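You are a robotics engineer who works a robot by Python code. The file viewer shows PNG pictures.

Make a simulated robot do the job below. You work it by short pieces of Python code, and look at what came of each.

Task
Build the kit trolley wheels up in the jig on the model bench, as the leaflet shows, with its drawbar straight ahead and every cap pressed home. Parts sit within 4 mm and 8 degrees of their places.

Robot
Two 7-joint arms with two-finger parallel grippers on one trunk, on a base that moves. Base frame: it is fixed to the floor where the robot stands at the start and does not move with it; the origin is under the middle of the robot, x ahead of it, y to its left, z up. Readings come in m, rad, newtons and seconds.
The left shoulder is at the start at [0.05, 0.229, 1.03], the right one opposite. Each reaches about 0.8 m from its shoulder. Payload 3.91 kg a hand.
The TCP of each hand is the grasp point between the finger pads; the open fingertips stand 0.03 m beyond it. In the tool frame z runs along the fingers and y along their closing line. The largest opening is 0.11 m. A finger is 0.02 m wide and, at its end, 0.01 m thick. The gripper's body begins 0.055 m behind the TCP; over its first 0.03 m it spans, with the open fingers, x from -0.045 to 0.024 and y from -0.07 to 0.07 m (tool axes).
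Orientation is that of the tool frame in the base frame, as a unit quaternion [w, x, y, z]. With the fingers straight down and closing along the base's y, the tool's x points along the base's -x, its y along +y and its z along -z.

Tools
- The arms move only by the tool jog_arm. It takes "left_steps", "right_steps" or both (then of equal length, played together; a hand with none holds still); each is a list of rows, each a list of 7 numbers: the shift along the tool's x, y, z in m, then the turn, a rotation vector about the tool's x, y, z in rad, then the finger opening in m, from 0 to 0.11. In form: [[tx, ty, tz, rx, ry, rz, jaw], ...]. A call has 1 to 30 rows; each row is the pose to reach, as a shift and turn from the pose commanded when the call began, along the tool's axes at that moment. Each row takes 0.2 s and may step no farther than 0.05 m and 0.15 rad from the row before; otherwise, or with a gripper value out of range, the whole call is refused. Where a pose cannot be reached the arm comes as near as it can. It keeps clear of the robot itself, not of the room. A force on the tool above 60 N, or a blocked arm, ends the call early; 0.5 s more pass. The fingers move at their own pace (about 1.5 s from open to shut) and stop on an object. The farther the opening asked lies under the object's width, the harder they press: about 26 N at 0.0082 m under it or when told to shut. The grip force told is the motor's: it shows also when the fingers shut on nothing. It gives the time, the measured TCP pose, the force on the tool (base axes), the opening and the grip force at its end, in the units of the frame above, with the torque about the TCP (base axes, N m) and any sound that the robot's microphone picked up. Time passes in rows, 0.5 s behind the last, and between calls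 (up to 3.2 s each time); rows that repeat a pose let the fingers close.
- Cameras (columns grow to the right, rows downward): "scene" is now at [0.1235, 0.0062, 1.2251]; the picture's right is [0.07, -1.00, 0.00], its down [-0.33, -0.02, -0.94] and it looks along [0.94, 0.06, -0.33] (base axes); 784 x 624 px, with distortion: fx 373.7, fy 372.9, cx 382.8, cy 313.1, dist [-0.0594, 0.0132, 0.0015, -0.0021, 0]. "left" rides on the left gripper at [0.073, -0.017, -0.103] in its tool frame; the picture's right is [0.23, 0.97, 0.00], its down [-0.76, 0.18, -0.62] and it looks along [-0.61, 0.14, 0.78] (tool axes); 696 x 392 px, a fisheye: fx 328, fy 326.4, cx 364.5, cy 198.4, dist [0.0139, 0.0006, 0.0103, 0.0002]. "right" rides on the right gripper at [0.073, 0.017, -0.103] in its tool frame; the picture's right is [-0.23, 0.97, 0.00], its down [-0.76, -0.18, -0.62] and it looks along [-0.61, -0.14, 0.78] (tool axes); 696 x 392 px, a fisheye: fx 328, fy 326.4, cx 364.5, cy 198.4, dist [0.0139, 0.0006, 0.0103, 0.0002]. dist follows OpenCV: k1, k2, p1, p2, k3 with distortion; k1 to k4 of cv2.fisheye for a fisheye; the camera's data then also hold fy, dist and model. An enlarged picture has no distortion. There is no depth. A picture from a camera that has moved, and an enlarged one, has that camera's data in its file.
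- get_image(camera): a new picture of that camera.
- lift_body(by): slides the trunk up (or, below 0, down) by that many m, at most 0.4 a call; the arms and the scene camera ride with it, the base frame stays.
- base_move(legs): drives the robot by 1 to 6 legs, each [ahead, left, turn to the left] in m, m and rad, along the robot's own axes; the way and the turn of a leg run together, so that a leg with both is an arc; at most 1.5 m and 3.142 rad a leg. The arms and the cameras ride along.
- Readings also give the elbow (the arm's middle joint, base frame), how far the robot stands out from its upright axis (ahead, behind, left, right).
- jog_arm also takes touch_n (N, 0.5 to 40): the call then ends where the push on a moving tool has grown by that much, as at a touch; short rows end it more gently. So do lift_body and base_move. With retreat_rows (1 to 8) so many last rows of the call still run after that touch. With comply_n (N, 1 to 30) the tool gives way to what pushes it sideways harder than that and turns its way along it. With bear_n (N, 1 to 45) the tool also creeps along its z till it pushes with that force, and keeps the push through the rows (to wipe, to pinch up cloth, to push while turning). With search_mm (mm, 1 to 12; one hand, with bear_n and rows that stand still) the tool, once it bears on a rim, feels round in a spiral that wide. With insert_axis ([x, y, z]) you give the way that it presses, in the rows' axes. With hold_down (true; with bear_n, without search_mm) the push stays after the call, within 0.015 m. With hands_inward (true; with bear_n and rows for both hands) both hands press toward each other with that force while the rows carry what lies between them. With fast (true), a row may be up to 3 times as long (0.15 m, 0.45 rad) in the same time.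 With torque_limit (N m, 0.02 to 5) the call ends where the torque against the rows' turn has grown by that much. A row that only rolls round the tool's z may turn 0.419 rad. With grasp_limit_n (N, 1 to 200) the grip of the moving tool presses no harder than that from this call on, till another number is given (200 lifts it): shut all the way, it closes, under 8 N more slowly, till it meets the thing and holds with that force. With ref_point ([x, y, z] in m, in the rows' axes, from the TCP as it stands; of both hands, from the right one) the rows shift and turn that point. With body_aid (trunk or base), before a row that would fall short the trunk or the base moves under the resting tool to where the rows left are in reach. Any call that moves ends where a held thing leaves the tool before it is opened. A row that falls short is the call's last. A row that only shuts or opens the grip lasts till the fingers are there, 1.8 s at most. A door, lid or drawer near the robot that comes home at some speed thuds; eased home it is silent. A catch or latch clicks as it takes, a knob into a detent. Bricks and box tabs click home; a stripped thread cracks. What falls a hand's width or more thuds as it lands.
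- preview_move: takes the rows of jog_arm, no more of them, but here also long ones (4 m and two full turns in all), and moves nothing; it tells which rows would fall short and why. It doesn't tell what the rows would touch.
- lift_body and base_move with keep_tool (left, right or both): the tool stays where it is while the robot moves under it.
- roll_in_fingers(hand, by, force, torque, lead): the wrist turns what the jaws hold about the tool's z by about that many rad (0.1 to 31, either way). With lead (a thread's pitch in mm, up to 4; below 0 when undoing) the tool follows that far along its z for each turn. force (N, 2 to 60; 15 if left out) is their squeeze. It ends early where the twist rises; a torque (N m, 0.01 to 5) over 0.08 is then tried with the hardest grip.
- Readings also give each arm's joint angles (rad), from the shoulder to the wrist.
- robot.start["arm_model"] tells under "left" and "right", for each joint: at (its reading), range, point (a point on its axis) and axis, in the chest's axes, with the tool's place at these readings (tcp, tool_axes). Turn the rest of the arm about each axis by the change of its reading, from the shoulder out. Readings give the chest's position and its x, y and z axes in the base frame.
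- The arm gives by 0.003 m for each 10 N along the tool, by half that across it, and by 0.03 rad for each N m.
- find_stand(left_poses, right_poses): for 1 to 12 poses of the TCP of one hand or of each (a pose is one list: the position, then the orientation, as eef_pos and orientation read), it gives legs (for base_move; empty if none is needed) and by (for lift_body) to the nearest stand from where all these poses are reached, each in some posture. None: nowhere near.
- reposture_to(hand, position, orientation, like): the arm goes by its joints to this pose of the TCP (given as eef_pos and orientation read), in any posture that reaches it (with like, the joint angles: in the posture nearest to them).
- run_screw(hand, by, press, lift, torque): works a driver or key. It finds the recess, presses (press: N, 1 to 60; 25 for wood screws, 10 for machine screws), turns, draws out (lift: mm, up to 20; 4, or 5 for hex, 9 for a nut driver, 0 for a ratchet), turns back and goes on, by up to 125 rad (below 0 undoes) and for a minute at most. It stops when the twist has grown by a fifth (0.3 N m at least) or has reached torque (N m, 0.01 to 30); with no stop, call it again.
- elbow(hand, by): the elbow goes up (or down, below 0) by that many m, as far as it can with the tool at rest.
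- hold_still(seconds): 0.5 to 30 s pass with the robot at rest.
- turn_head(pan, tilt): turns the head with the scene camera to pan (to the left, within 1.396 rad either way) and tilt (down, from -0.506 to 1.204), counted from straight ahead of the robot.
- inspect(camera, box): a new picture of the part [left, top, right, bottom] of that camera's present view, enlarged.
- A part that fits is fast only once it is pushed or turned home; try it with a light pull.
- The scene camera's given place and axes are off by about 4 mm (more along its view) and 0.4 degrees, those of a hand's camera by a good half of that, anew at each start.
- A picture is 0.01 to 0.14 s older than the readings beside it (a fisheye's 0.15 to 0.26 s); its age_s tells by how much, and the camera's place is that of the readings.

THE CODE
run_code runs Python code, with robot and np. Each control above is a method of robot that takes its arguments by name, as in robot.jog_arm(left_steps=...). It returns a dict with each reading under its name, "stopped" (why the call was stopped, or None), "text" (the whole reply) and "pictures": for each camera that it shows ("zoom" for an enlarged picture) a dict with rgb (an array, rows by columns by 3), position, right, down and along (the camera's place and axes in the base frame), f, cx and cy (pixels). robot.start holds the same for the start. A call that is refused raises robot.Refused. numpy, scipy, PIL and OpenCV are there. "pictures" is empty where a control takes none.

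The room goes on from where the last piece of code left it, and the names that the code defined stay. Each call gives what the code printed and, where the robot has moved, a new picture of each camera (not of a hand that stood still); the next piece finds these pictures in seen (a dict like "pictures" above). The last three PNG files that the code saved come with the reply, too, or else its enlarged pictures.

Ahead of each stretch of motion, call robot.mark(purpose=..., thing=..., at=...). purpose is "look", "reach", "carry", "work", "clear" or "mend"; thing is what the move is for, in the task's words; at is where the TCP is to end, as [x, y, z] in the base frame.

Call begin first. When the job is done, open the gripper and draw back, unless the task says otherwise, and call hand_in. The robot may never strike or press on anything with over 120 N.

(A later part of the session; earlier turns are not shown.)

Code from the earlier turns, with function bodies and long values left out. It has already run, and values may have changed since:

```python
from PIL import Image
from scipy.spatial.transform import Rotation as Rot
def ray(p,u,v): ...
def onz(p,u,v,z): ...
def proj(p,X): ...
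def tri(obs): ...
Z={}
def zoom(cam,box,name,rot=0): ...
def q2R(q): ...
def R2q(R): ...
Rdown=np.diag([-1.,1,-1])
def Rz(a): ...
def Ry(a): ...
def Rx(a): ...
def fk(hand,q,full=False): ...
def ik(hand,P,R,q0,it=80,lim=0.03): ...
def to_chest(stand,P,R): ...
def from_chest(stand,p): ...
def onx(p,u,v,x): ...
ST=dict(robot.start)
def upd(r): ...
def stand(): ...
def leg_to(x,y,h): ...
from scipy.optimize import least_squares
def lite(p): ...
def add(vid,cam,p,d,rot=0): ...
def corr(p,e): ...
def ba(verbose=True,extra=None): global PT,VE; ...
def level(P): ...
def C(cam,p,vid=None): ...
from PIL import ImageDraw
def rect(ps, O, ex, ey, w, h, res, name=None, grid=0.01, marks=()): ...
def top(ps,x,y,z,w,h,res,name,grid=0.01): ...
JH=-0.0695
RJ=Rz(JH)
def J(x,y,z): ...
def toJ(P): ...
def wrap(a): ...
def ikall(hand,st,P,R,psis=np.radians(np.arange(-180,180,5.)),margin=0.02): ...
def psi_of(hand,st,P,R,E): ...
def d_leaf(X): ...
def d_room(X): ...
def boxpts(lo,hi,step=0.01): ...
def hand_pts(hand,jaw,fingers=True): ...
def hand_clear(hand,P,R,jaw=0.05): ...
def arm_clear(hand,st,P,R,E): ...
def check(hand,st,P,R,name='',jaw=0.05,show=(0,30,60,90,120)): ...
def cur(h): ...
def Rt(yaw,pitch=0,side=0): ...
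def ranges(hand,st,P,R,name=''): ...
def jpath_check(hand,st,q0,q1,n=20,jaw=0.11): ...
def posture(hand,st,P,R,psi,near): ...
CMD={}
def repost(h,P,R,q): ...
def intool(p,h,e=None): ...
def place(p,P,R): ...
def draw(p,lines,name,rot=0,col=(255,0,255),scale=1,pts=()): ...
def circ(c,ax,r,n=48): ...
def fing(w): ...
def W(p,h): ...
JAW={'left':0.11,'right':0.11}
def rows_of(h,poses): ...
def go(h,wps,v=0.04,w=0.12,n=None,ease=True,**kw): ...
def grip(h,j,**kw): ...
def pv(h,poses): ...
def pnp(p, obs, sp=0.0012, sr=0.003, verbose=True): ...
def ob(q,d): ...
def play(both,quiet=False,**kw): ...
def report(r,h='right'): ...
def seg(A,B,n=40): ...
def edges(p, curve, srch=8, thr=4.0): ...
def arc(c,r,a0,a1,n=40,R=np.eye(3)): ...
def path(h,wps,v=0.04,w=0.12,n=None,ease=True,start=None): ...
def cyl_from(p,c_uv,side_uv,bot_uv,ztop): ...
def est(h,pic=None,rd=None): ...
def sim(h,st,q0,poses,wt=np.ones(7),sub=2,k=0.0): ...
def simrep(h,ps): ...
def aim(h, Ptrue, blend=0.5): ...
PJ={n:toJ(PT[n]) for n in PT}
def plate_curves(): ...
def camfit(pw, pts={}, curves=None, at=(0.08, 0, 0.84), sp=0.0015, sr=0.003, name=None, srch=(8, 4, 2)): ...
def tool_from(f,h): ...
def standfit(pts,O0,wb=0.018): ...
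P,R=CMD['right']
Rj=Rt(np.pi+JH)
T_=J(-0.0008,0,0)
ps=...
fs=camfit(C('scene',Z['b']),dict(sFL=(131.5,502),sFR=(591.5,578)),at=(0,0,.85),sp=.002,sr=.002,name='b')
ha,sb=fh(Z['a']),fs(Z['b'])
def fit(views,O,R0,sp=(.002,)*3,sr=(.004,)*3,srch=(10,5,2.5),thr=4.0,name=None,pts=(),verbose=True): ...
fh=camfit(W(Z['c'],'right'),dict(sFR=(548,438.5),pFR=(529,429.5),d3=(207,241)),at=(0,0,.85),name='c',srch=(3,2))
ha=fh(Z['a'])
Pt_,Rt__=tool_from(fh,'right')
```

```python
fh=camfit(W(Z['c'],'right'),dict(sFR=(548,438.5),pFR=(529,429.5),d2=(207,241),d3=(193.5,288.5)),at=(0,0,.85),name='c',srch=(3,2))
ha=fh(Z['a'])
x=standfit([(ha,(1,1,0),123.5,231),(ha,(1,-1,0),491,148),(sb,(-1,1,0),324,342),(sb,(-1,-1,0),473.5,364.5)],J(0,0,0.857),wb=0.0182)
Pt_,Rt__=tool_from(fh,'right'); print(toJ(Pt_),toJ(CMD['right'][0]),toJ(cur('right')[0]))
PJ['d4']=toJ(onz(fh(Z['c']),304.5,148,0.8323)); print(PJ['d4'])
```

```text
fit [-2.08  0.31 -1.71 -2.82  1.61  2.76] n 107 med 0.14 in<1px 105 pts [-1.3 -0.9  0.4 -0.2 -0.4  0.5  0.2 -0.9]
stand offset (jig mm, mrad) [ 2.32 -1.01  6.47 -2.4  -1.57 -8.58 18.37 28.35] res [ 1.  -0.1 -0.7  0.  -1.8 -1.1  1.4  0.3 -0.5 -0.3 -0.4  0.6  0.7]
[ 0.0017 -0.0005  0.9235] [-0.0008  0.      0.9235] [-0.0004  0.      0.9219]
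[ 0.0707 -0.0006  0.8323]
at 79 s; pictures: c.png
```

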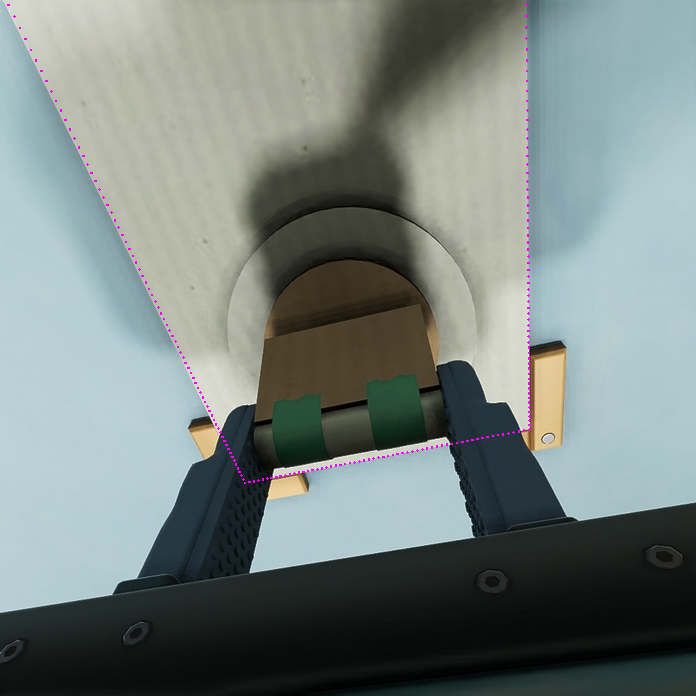

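```python
P,R=CMD['right']; P1=P+RJ@[-0.0018,0.0007,0]
r=go('right',[(P1+[0,0,-0.003],R,None,0.0018),(P1+[0,0,-0.017],R,None,0.003),(P1+[0,0,-0.029],R,None,0.0015)],ease=False,touch_n=18)
zoom('right',[270,50,460,230],'a'); zoom('scene',[240,315,330,395],'b')
```

```text
right P=[ 0.9707 -0.0391  0.9042] w=0.0559 g=24.3 F=[-1.4, -0.7, 2.7] T=[-0.01, 0.12, 0.0] q=[ 1.43  0.98 -1.91  1.57 -1.66  1.11  1.8 ] psi=73 armclr=0.047 zc=1.261 cmd=[ 0.9694 -0.0392  0.9042] dP=[1.3 0.1 0. ] dR=[ 0.     0.002 -0.001]
    heard: snap | stopped in row 15 (right hand): the force on the tool changed by as much as was asked; the commanded pose now lies on the row's line, as far along as the tool got
at 83 s; pictures: scene, right, a.png, b.png
```

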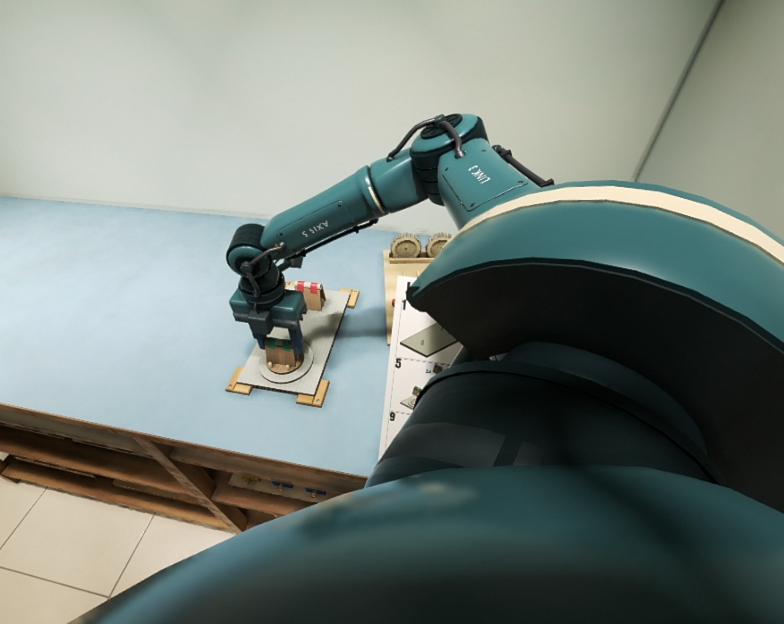

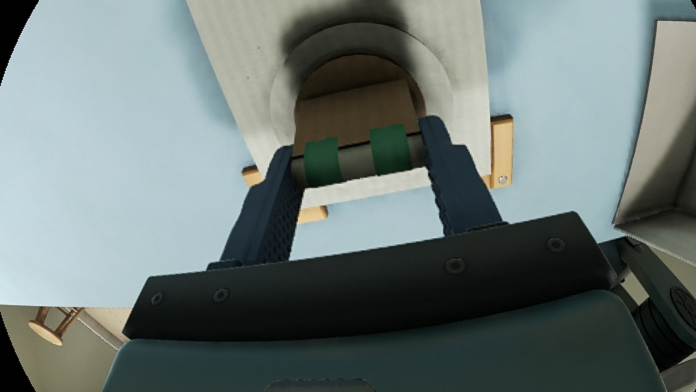

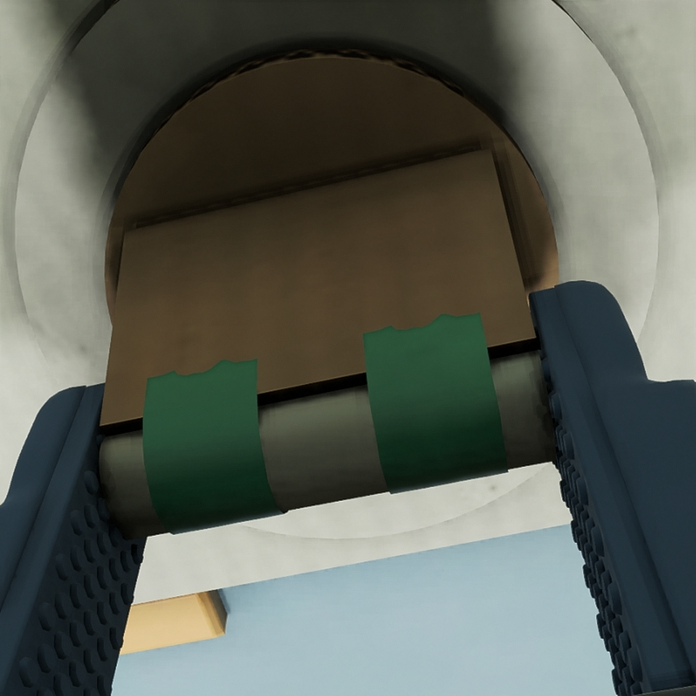

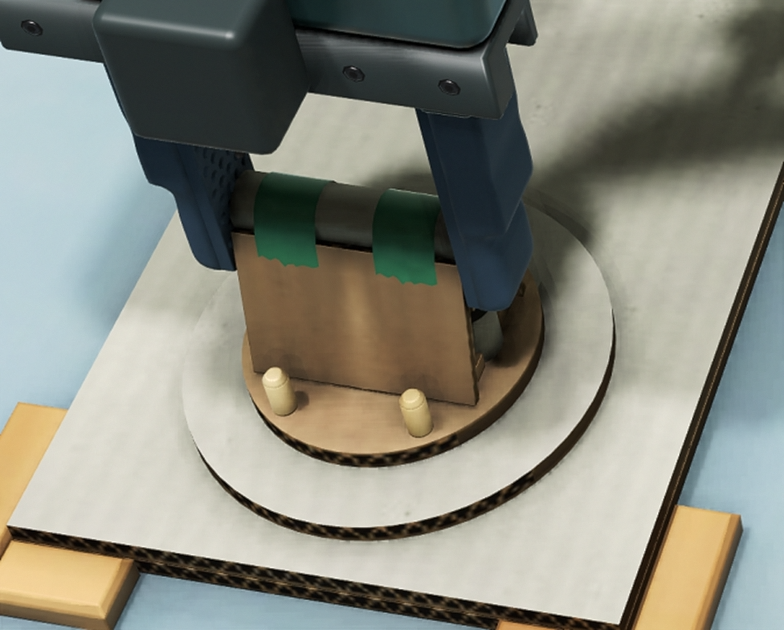

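```python
def Rtilt(hd,tau): return Rz(hd)@Ry(-tau)@Rz(np.pi)@Rdown
P,R=CMD['right']
DB=(PT['dbL']+PT['dbR'])/2; dbh=np.arctan2(PT['dbR'][0]-PT['dbL'][0],PT['dbL'][1]-PT['dbR'][1]); print(DB,dbh)
tau=0.35; Rb=Rtilt(dbh,tau); Pb=np.array([DB[0],DB[1],0.8285])+Rz(dbh)@[-0.0137,0,0.0336]
ps=path('right',[(P+[0,0,0.035],R,0.068,0.025),([1.0,-0.08,0.965],R,0.068),([1.15,-0.30,0.97],Rtilt(0.05,0.15),0.066),(Pb+[-0.01,0.01,0.07],Rb,0.064),(Pb+[0,0,0.05],Rb,0.064),(Pb+[0,0,0.028],Rb,0.064,0.012)])
JAW['right']=0.068
o=simrep('right',ps+[(Pb,Rb,0.064)]); print(o[-3:]); pv('right',ps+[(Pb,Rb,0.064)])
```

```text
[ 1.2994 -0.4786  0.8457] 0.14730275023367
sim n=21 end q=[ 1.16  1.41 -2.51  0.67 -0.1   0.53 -0.43] psi 13..77 end 13  min arm 0.052 hand 0.047 err 0.0001
[[ 1.535   1.5583 -2.5656  0.794  -0.635   0.5654 -0.1691 32.9119  0.0925  0.0632  0.0001]
 [ 1.4854  1.5377 -2.5656  0.7803 -0.5558  0.5536 -0.2073 29.9222  0.0919  0.0632  0.    ]
 [ 1.1587  1.4127 -2.5145  0.6696 -0.0996  0.5287 -0.4341 13.4878  0.0758  0.0632  0.0001]]
every row is in reach
at 83 s; pictures: scene
```

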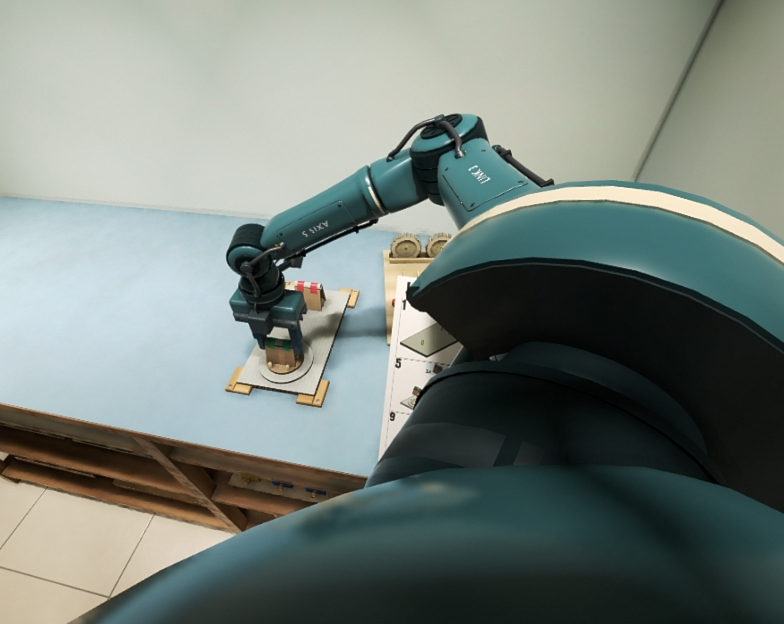

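```python
robot.mark(purpose='clear',thing='green axle stand',at=[float(P[0]),float(P[1]),0.94])
r=grip('right',0.068,quiet=True)
robot.mark(purpose='reach',thing='drawbar',at=[float(x) for x in Pb])
r=play({'right':ps}); RD9=dict(ST)
zoom('right',[265,60,465,260],'a'); zoom('right',[150,0,560,200],'c9')
```

```text
right P=[ 1.2851 -0.481   0.8883] w=0.0644 g=0.1 F=[0.7, -0.2, -0.8] T=[-0.03, 0.01, 0.0] q=[ 1.46  1.52 -2.58  0.77 -0.5   0.55 -0.22] psi=27 armclr=0.092 zc=1.262 cmd=[ 1.2858 -0.4806  0.8901] dP=[-0.7 -0.4 -1.8] dR=[-0.004  0.003  0.002]
at 88 s; pictures: scene, right, a.png, c9.png
```

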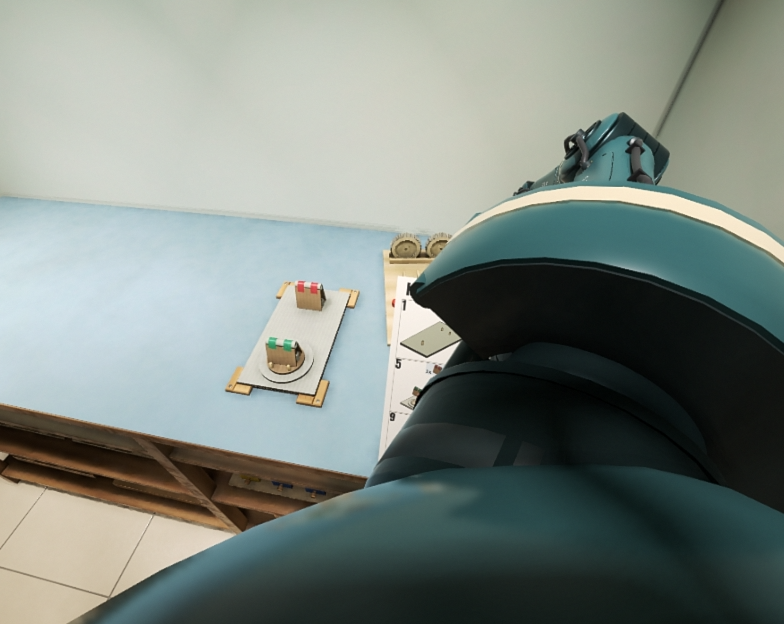

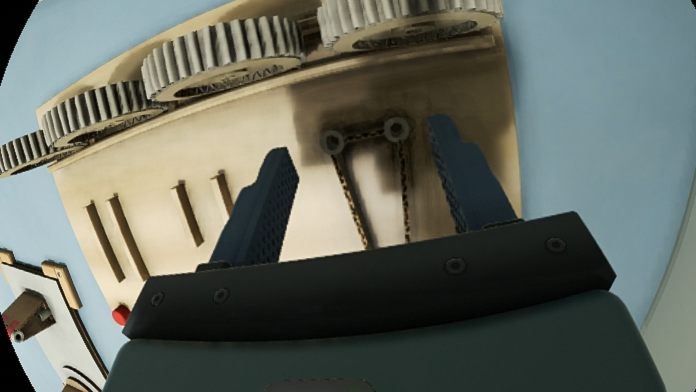

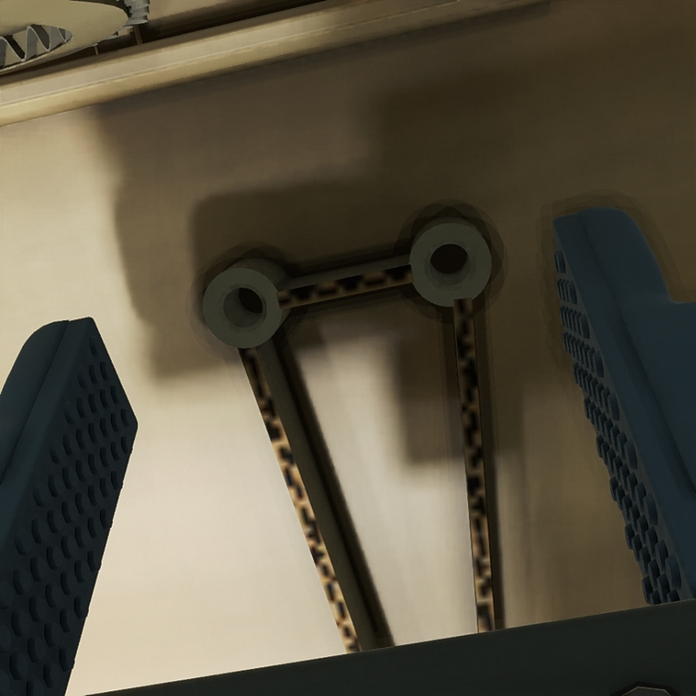

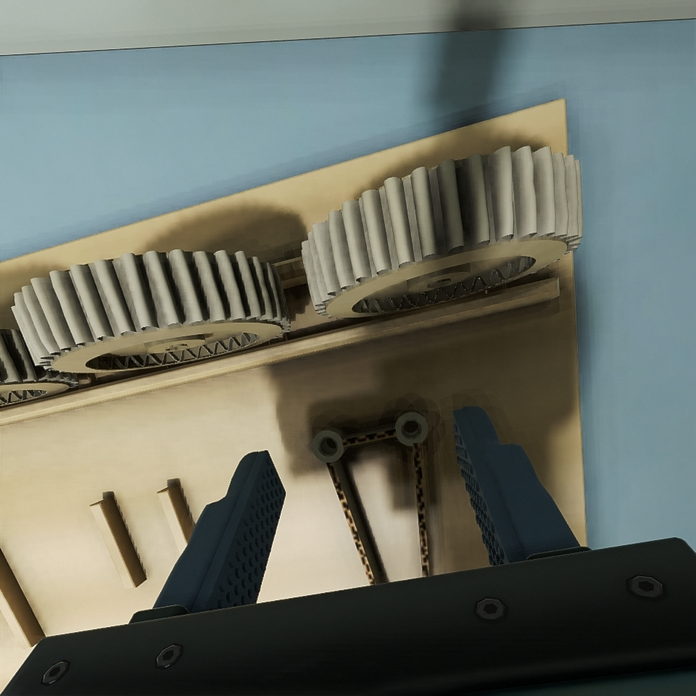

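```python
za=Z['a']; Z['db9']=za; pw=W(za,'right'); Pe,Re=est('right',za); print(Pe)
for z in (0.8445,0.8457,0.847):
    A=onz(pw,243,307.5,z);B=onz(pw,451,264.5,z); print(z,(A+B)/2,np.linalg.norm(A-B),np.arctan2(B[0]-A[0],A[1]-B[1]),np.linalg.norm(onz(pw,203,307.5,z)-A))
a1=onz(pw,352,650,0.8445);a2=onz(pw,487,630,0.8445);m=(A+B)/2-(a1+a2)/2; print(np.arctan2(m[1],m[0]))
add('r9','right',za,dict(dbL=(243,307.5),dbR=(451,264.5)))
zoom('right',[265,0,365,85],'w9a'); zoom('right',[440,0,520,70],'w9b'); zoom('right',[120,10,320,130],'w9c')
```

```text
[ 1.2852 -0.4803  0.8885]
0.8445 [ 1.2987 -0.4807  0.8445] 0.03384527095247002 0.14613976130329462 0.0065222060002109745
0.8457 [ 1.2989 -0.4809  0.8457] 0.03360077028760374 0.14613976130329331 0.006475089116269197
0.847 [ 1.2991 -0.481   0.847 ] 0.03333589456733205 0.14613976130329753 0.006424045825332209
0.1372658918235017
at 88 s; pictures: w9a.png, w9b.png, w9c.png
```

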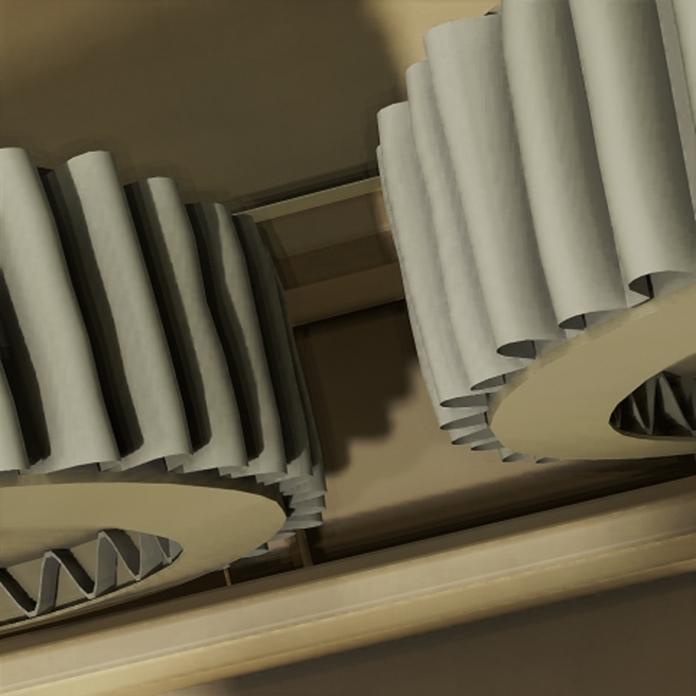

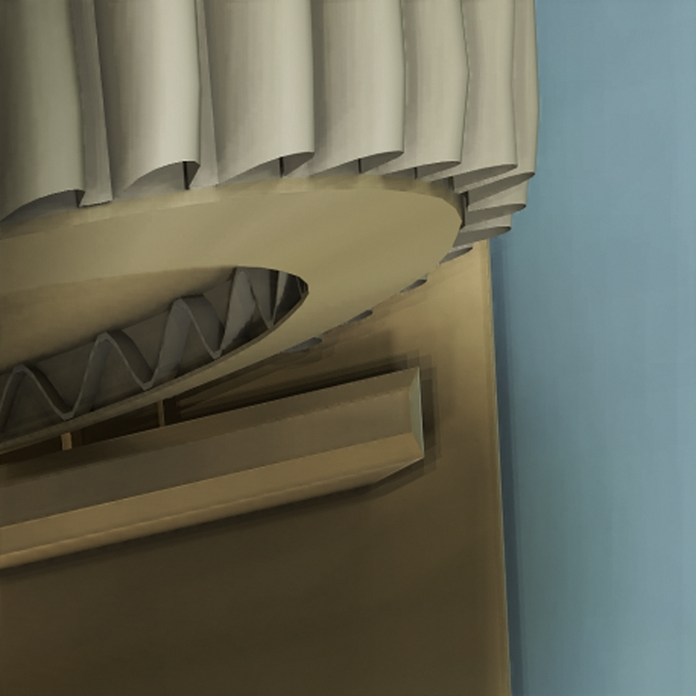

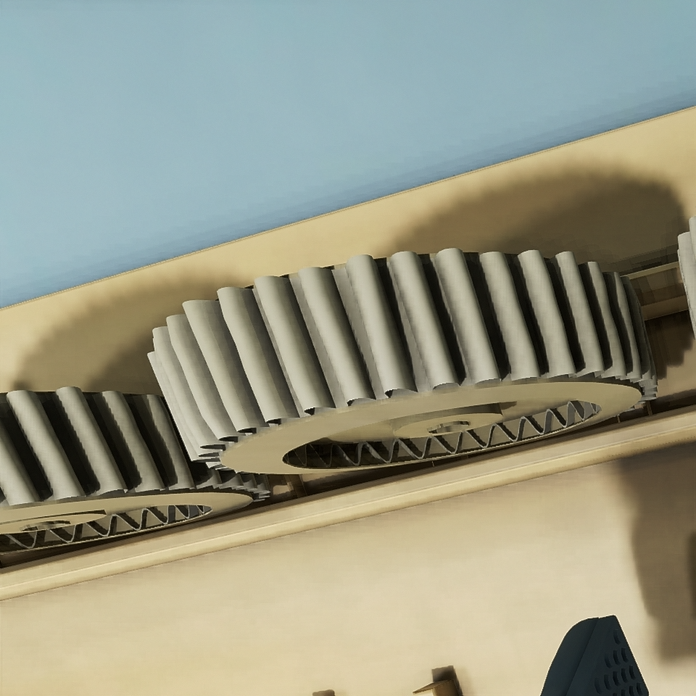

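```python
P,R=CMD['right']; seen['right']=za
Pg=aim('right',np.array([1.2989,-0.4809,0.8285])+Rz(0.143)@[-0.0137,0,0.0336],0.7); R1=Rtilt(0.143,tau); print(Pg)
r=go('right',[(Pg,R1,0.056)],v=0.010)
zoom('right',[285,90,445,250],'a')
```

```text
[ 1.2858 -0.4831  0.8632]
right P=[ 1.2852 -0.483   0.8634] w=0.0562 g=0.1 F=[-0.1, -0.4, 0.6] T=[0.01, -0.05, 0.03] q=[ 1.09  1.42 -2.41  0.66 -0.18  0.54 -0.39] psi=16 armclr=0.074 zc=1.261 cmd=[ 1.2858 -0.4831  0.8632] dP=[-0.6  0.1  0.2] dR=[-0.001  0.005  0.001]
at 89 s; pictures: scene, right, a.png
```

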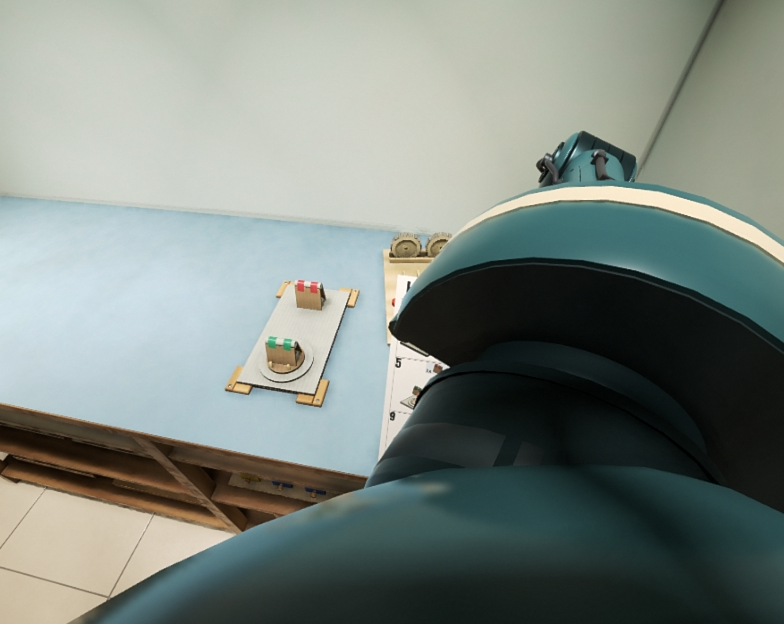

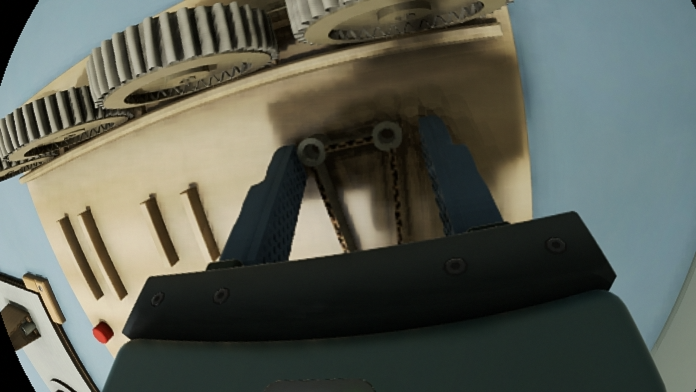

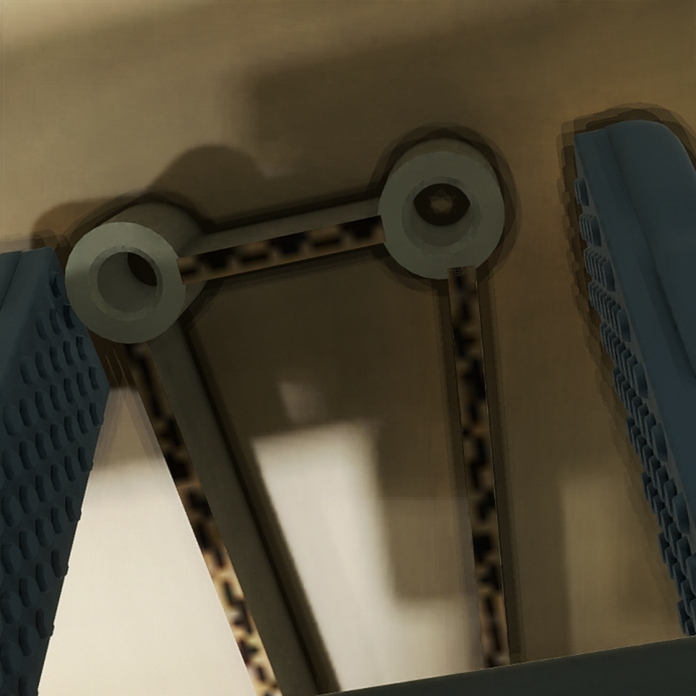

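```python
za=Z['a']; pw=W(za,'right'); Pe,Re=est('right',za)
for z in (0.8445,0.8457,0.847):
    A=onz(pw,125.5,282.5,z);B=onz(pw,441.5,216,z); print(z,Rz(-0.143)@((A+B)/2-Pe),np.linalg.norm(A-B),np.arctan2(B[0]-A[0],A[1]-B[1]))
A=onz(pw,125.5,282.5,0.8457);B=onz(pw,441.5,216,0.8457); d=Rz(-0.143)@((A+B)/2-Pe)
P,R=CMD['right']; P1=P+Rz(0.143)@[d[0]-0.0137,d[1]+0.0005,-0.0005]; print(P1-P)
r=play({'right':[((P+P1)/2,R,0.055),(P1,R,0.053),(P1,R,0.053),(P1,R,0.037)]})
zoom('right',[285,90,445,250],'a')
```

```text
0.8445 [ 0.0142  0.0024 -0.0187] 0.0343317172036363 0.14623486405819688
0.8457 [ 0.0144  0.0022 -0.0175] 0.03403879528675857 0.14623486405820044
0.847 [ 0.0145  0.002  -0.0162] 0.03372146321014108 0.14623486405820135
[ 0.0003  0.0027 -0.0005]
right P=[ 1.2854 -0.4796  0.8617] w=0.0459 g=23.3 F=[-0.3, 0.7, -0.5] T=[0.04, -0.01, -0.01] q=[ 1.11  1.42 -2.41  0.67 -0.19  0.53 -0.38] psi=16 armclr=0.074 zc=1.261 cmd=[ 1.2861 -0.4804  0.8627] dP=[-0.7  0.8 -1. ] dR=[-0.001  0.005  0.001]
at 91 s; pictures: scene, right, a.png
```

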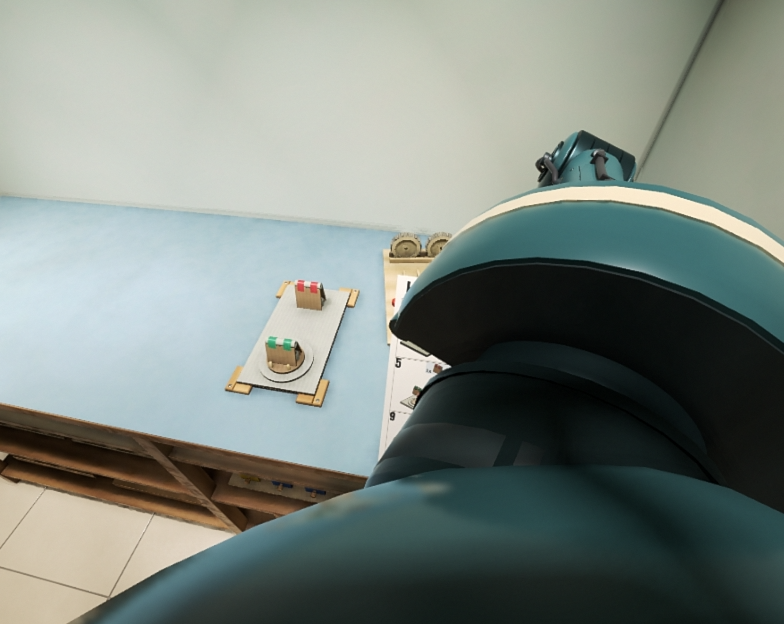

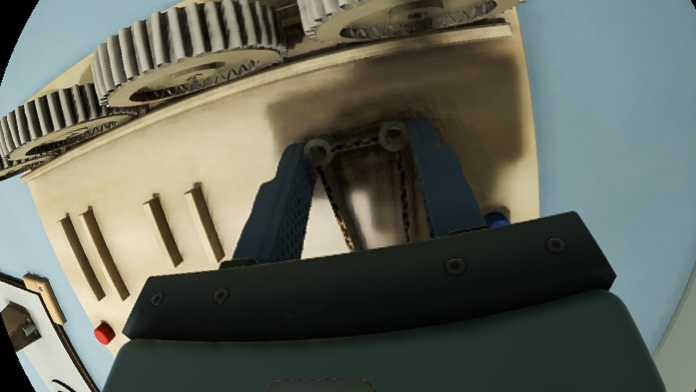

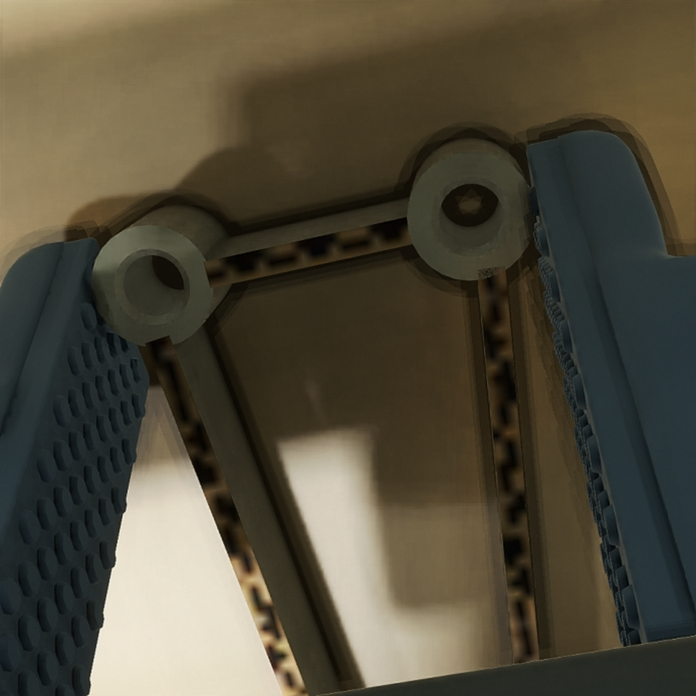

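```python
za=Z['a']; pw=W(za,'right'); Pe,Re=est('right',za)
A=onz(pw,152,285.5,0.8452);B=onz(pw,469,217,0.8452); dbT=Re.T@((A+B)/2-Pe); print(Rz(-0.143)@((A+B)/2-Pe),np.linalg.norm(A-B),np.arctan2(B[0]-A[0],A[1]-B[1]))
a1=onz(pw,292,692,0.844);a2=onz(pw,524,660,0.844);m=(A+B)/2-(a1+a2)/2; print(np.arctan2(m[1],m[0]))
zoom('scene',[215,270,370,410],'c'); zoom('scene',[250,325,320,390],'b')
fs=camfit(C('scene',Z['c']),at=(.05,0,.85),sp=.002,sr=.002)
P,R=CMD['right']; Rj=Rtilt(JH,tau); T_=J(-0.026-0.0143,0,0)
ps=path('right',[(P+[0,0,0.03],R,None,0.02),(P+[-0.01,0.04,0.10],R),([1.21,-0.20,0.975],Rtilt(0.05,tau)),([1.08,-0.08,0.975],Rj),(T_+[0.015,0,0.96],Rj),(T_+[0,0,0.935],Rj),(T_+[0,0,0.8965],Rj,None,0.012)])
o=simrep('right',ps); print(o[-4:])
print(min(d_leaf(p_+r_@Rtilt(0,tau).T@[-0.115,0,-0.03])[0] for p_,r_,_ in ps))
```

```text
[ 0.0137 -0.0007 -0.0165] 0.03382036458690928 0.1531529311867561
0.14727045449959628
fit [-0.99 -0.24  2.35  2.39  2.19  2.48] n 324 med 0.06 in<1px 318 pts []
sim n=24 end q=[ 1.36  0.87 -1.9   1.78 -2.12  1.33  2.27] psi 21..79 end 77  min arm 0.034 hand 0.063 err 0.0001
[[ 1.4031  0.8942 -1.8857  1.8214 -2.0915  1.3807  2.2533 78.1371  0.0456  0.1404  0.0001]
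 [ 1.3817  0.8824 -1.8941  1.8006 -2.1077  1.3589  2.2599 77.6382  0.0402  0.1403  0.0001]
 [ 1.3656  0.8732 -1.9     1.7841 -2.1193  1.3426  2.2647 77.2638  0.0362  0.1402  0.    ]
 [ 1.3581  0.8687 -1.9027  1.776  -2.1246  1.3349  2.2668 77.089   0.0344  0.1402  0.    ]]
0.1159198370610697
at 91 s; pictures: c.png, b.png
```

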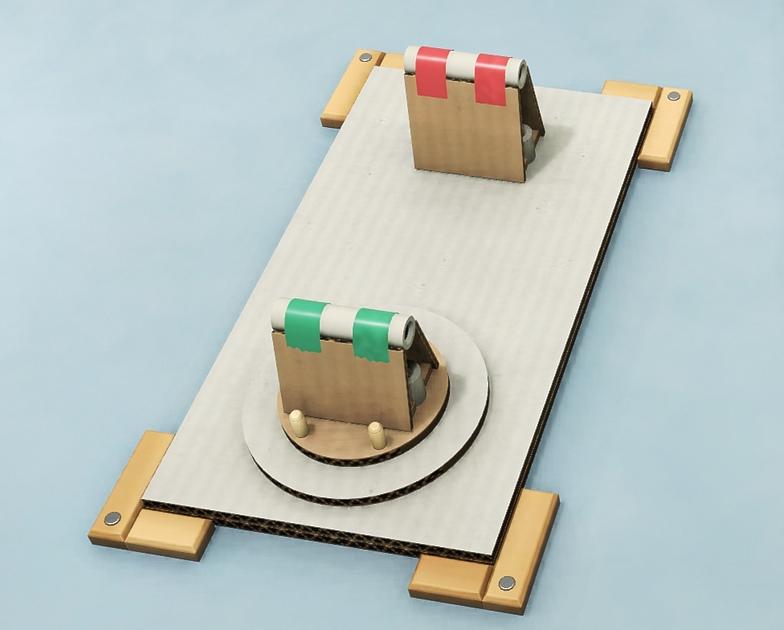

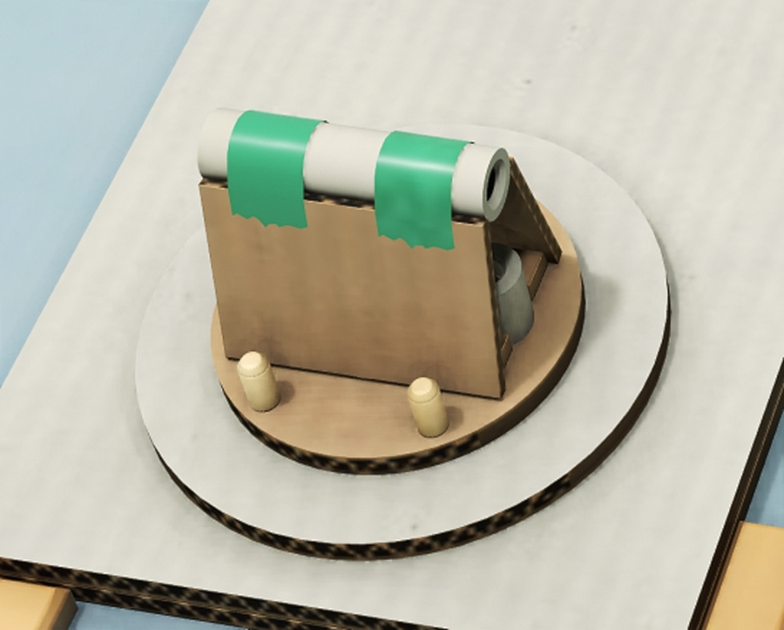

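```python
sb=fs(Z['b']); A=toJ(onz(sb,252.5,359,0.857));B=toJ(onz(sb,423.5,385,0.857)); print(A,B,np.arctan2(B[0]-A[0],A[1]-B[1]))
Rj=Rtilt(JH-0.008,tau); T_=J(-0.026-0.0137,0,0)
robot.mark(purpose='carry',thing='drawbar',at=[float(T_[0]),float(T_[1]),0.878])
ps=path('right',[(P+[0,0,0.03],R,None,0.02),(P+[-0.01,0.04,0.10],R),([1.21,-0.20,0.975],Rtilt(0.05,tau)),([1.08,-0.08,0.975],Rj),(T_+[0.015,0,0.965],Rj),(T_+[0,0,0.94],Rj),(T_+[0,0,0.8975],Rj,None,0.012)])
r=play({'right':ps})
zoom('right',[285,90,445,250],'a'); zoom('right',[170,0,550,260],'c'); zoom('scene',[195,310,345,430],'b')
```

```text
[-0.026   0.0163  0.857 ] [-0.0261 -0.0176  0.857 ] -0.0011470577971585125
right P=[ 0.9308 -0.0374  0.8968] w=0.0459 g=22.7 F=[-0.1, -0.4, -0.2] T=[0.03, 0.03, -0.03] q=[ 1.25  0.89 -1.75  1.77 -2.16  1.41  2.22] psi=83 armclr=0.016 zc=1.257 cmd=[ 0.9323 -0.0373  0.8975] dP=[-1.5 -0.1 -0.7] dR=[-0.005  0.004  0.005]
at 96 s; pictures: scene, right, a.png, c.png, b.png
```

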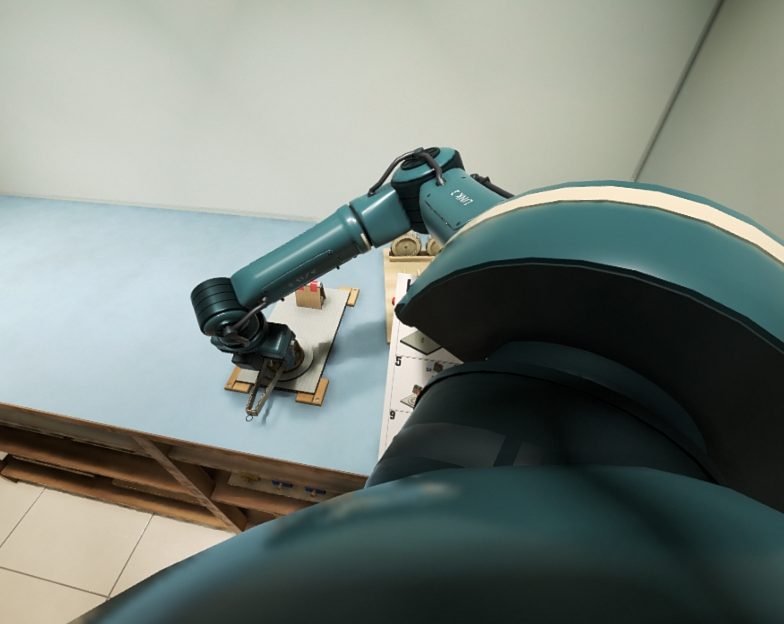

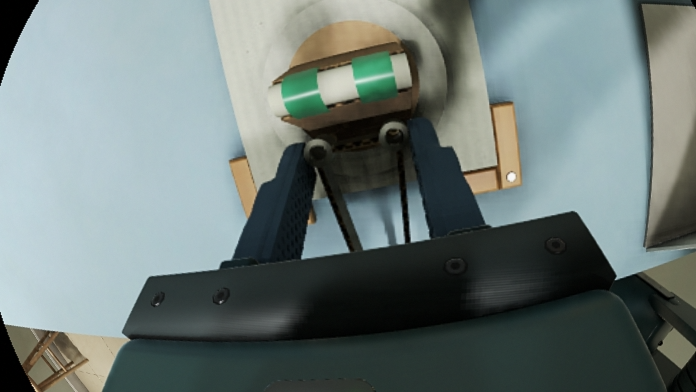

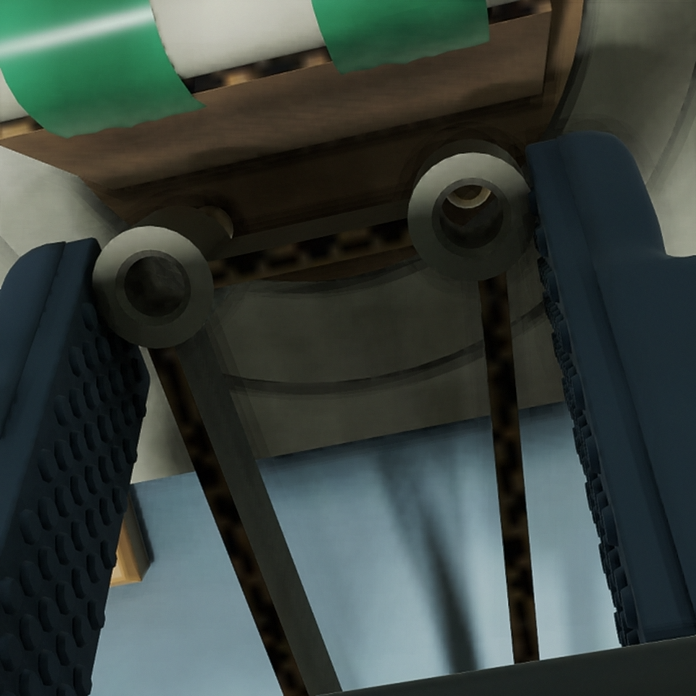

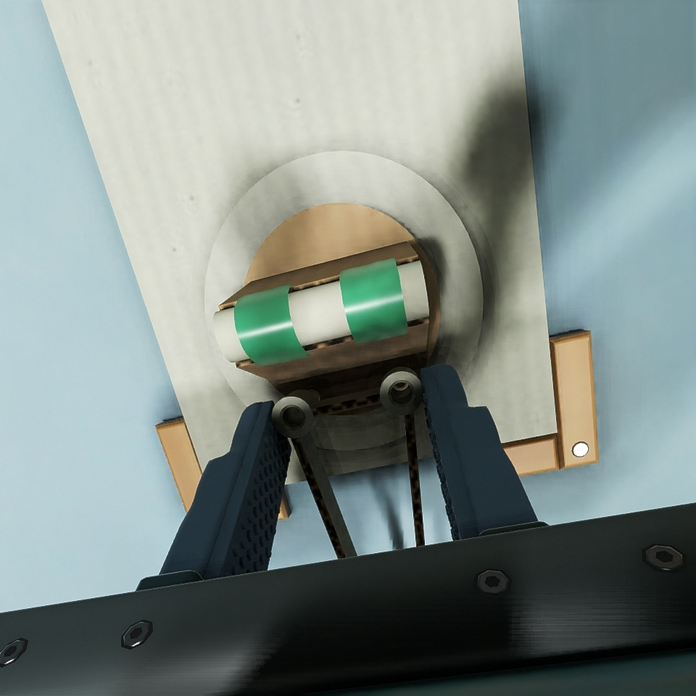

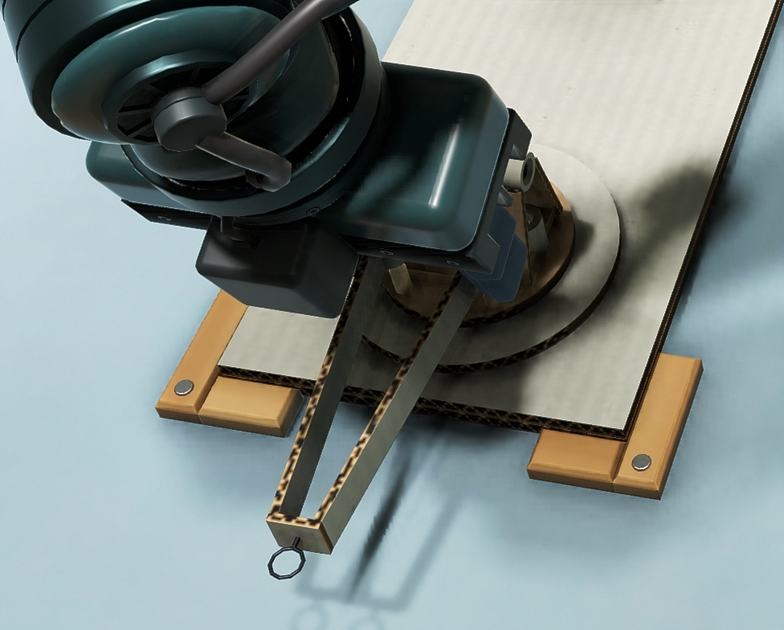

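```python
r=upd(robot.elbow(hand='right',by=0.05)); report(r)
zoom('right',[285,90,445,250],'a'); zoom('right',[170,0,550,260],'c')
fh=camfit(W(Z['c'],'right'),dict(sFR=(580,449.5),pFR=(557,432),d4=(297.5,100),d2=(195.5,198),d3=(181.5,251.5)),at=(0,0,.85),name='c',srch=(4,2))
ha=fh(Z['a']); Pt_,Rt__=tool_from(fh,'right'); print(toJ(Pt_),toJ(CMD['right'][0]),toJ(cur('right')[0]))
zs=(Pt_+Rt__@dbT)[2]; print(zs)
print(toJ(onz(ha,153,287,zs)),toJ(onz(ha,469.5,218,zs)))
```

```text
right P=[ 0.9309 -0.0377  0.8973] w=0.0459 g=23.3 F=[-0.8, 0.5, 0.4] T=[-0.02, 0.01, 0.01] q=[ 1.54  0.82 -2.14  1.77 -2.03  1.22  2.33] psi=67 armclr=0.061 zc=1.259 cmd=[ 0.9323 -0.0373  0.8975] dP=[-1.4 -0.4 -0.2] dR=[-0.005  0.006  0.003]
fit [-1.25 -1.5  -2.7  -4.88 -0.12  2.37] n 88 med 0.32 in<1px 88 pts [ 1.  -1.9  1.1  0.8  1.7  1.3  0.2  1.3 -3.2 -1.3]
[-0.0398  0.001   0.8993] [-0.0397  0.      0.8975] [-0.0411 -0.0005  0.8973]
0.8828389220076189
[-0.0263  0.0172  0.8828] [-0.0261 -0.0166  0.8828]
at 97 s; pictures: scene, a.png, c.png
```

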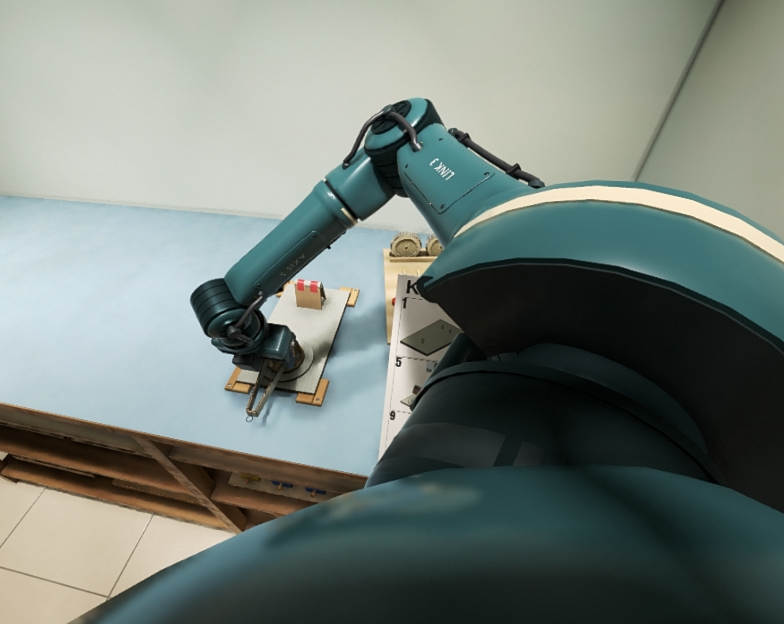

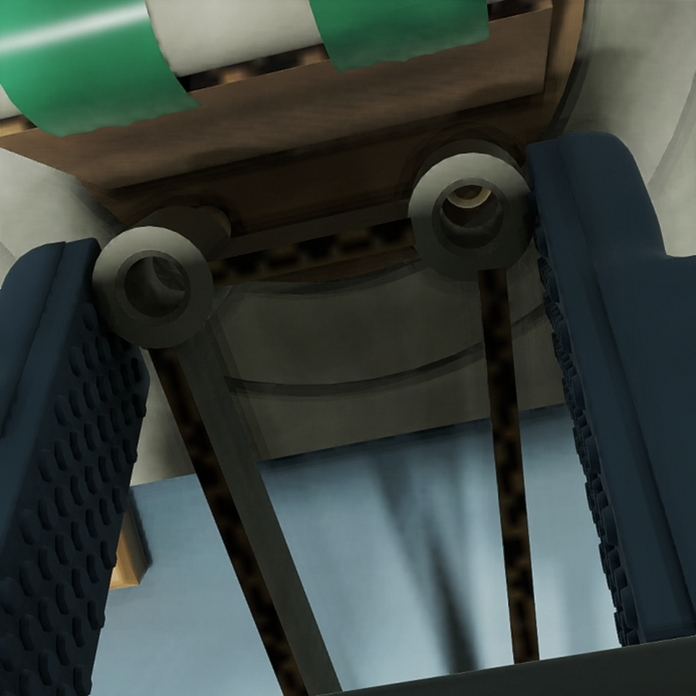

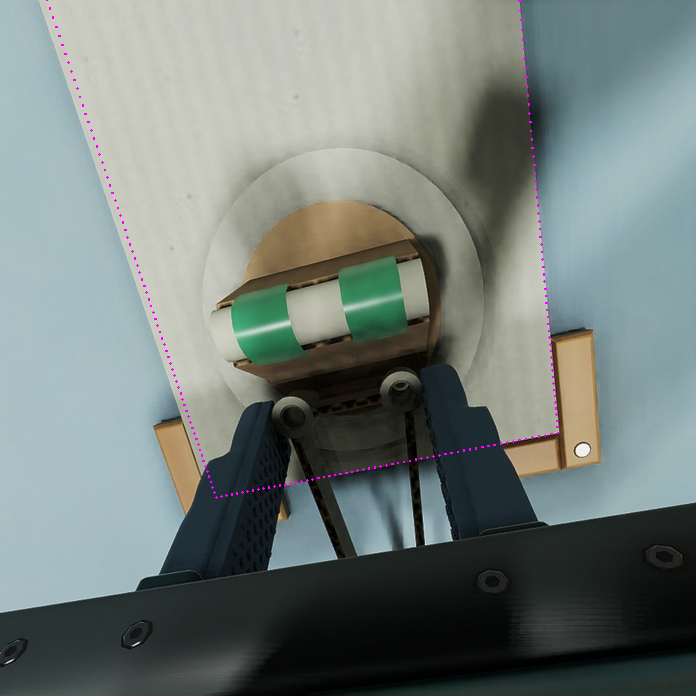

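```python
fh=camfit(W(Z['c'],'right'),dict(sFR=(582.5,449.5),pFR=(558.5,433),d4=(296,96),d2=(190,196),d3=(175,249)),at=(0,0,.85),name='c',srch=(4,2))
ha=fh(Z['a']); Pt_,Rt__=tool_from(fh,'right'); print(toJ(Pt_),toJ(CMD['right'][0]),toJ(cur('right')[0]))
zs=(Pt_+Rt__@dbT)[2]; print(zs)
print('sockets',toJ(onz(ha,153,287,zs)),toJ(onz(ha,469.5,218,zs)))
print('peg',toJ(onz(ha,468,187,0.857)),'wall',toJ(onz(ha,107,190,0.8448)),toJ(onz(ha,543,95,0.8448)))
```

```text
fit [-0.91 -1.09  0.71  7.46  0.4   4.36] n 152 med 0.54 in<1px 101 pts [-0.6 -1.1  0.3  0.5 -1.2  0.5 -0.8  0.6 -3.4 -0.5]
[-0.0402  0.0013  0.8959] [-0.0397  0.      0.8975] [-0.0411 -0.0005  0.8973]
0.8793922274172878
sockets [-0.0266  0.0171  0.8794] [-0.0265 -0.0166  0.8794]
peg [-0.0262 -0.0169  0.857 ] wall [-0.0182  0.0284  0.8448] [-0.0187 -0.028   0.8448]
at 97 s; pictures: c.png
```

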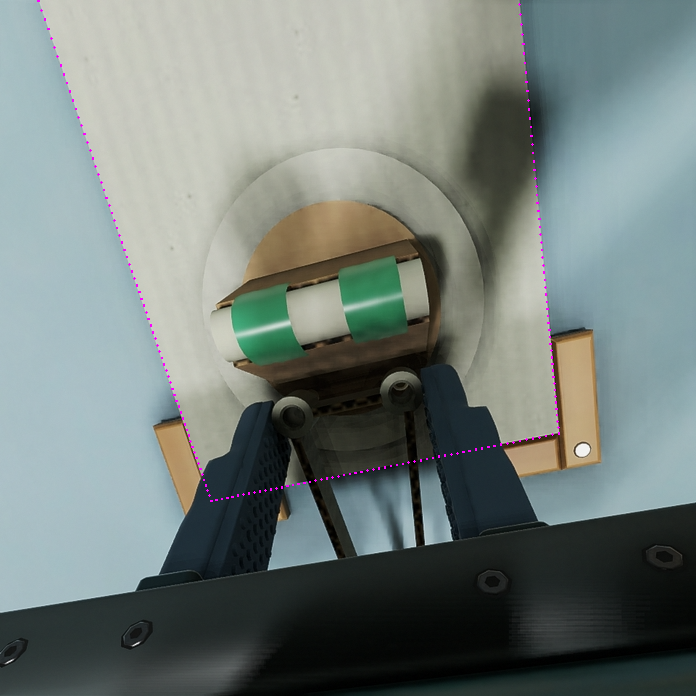

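```python
P,R=CMD['right']; P1=P+RJ@[0.0003,-0.0003,0]
r=go('right',[(P1+[0,0,-0.003],R,None,0.002),(P1+[0,0,-0.016],R,None,0.003),(P1+[0,0,-0.028],R,None,0.0015)],ease=False,touch_n=18)
zoom('right',[285,90,445,250],'a'); zoom('scene',[195,320,345,440],'b')
```

```text
right P=[ 0.9328 -0.0361  0.8752] w=0.0459 g=23.0 F=[-1.0, -2.4, 17.5] T=[-0.09, -0.24, -0.08] q=[ 1.48  0.78 -2.14  1.72 -2.06  1.2   2.34] psi=67 armclr=0.049 zc=1.258 cmd=[ 0.9326 -0.0376  0.8695] dP=[0.2 1.5 5.7] dR=[-0.003 -0.008 -0.   ]
    heard: snap
at 100 s; pictures: scene, right, a.png, b.png
```

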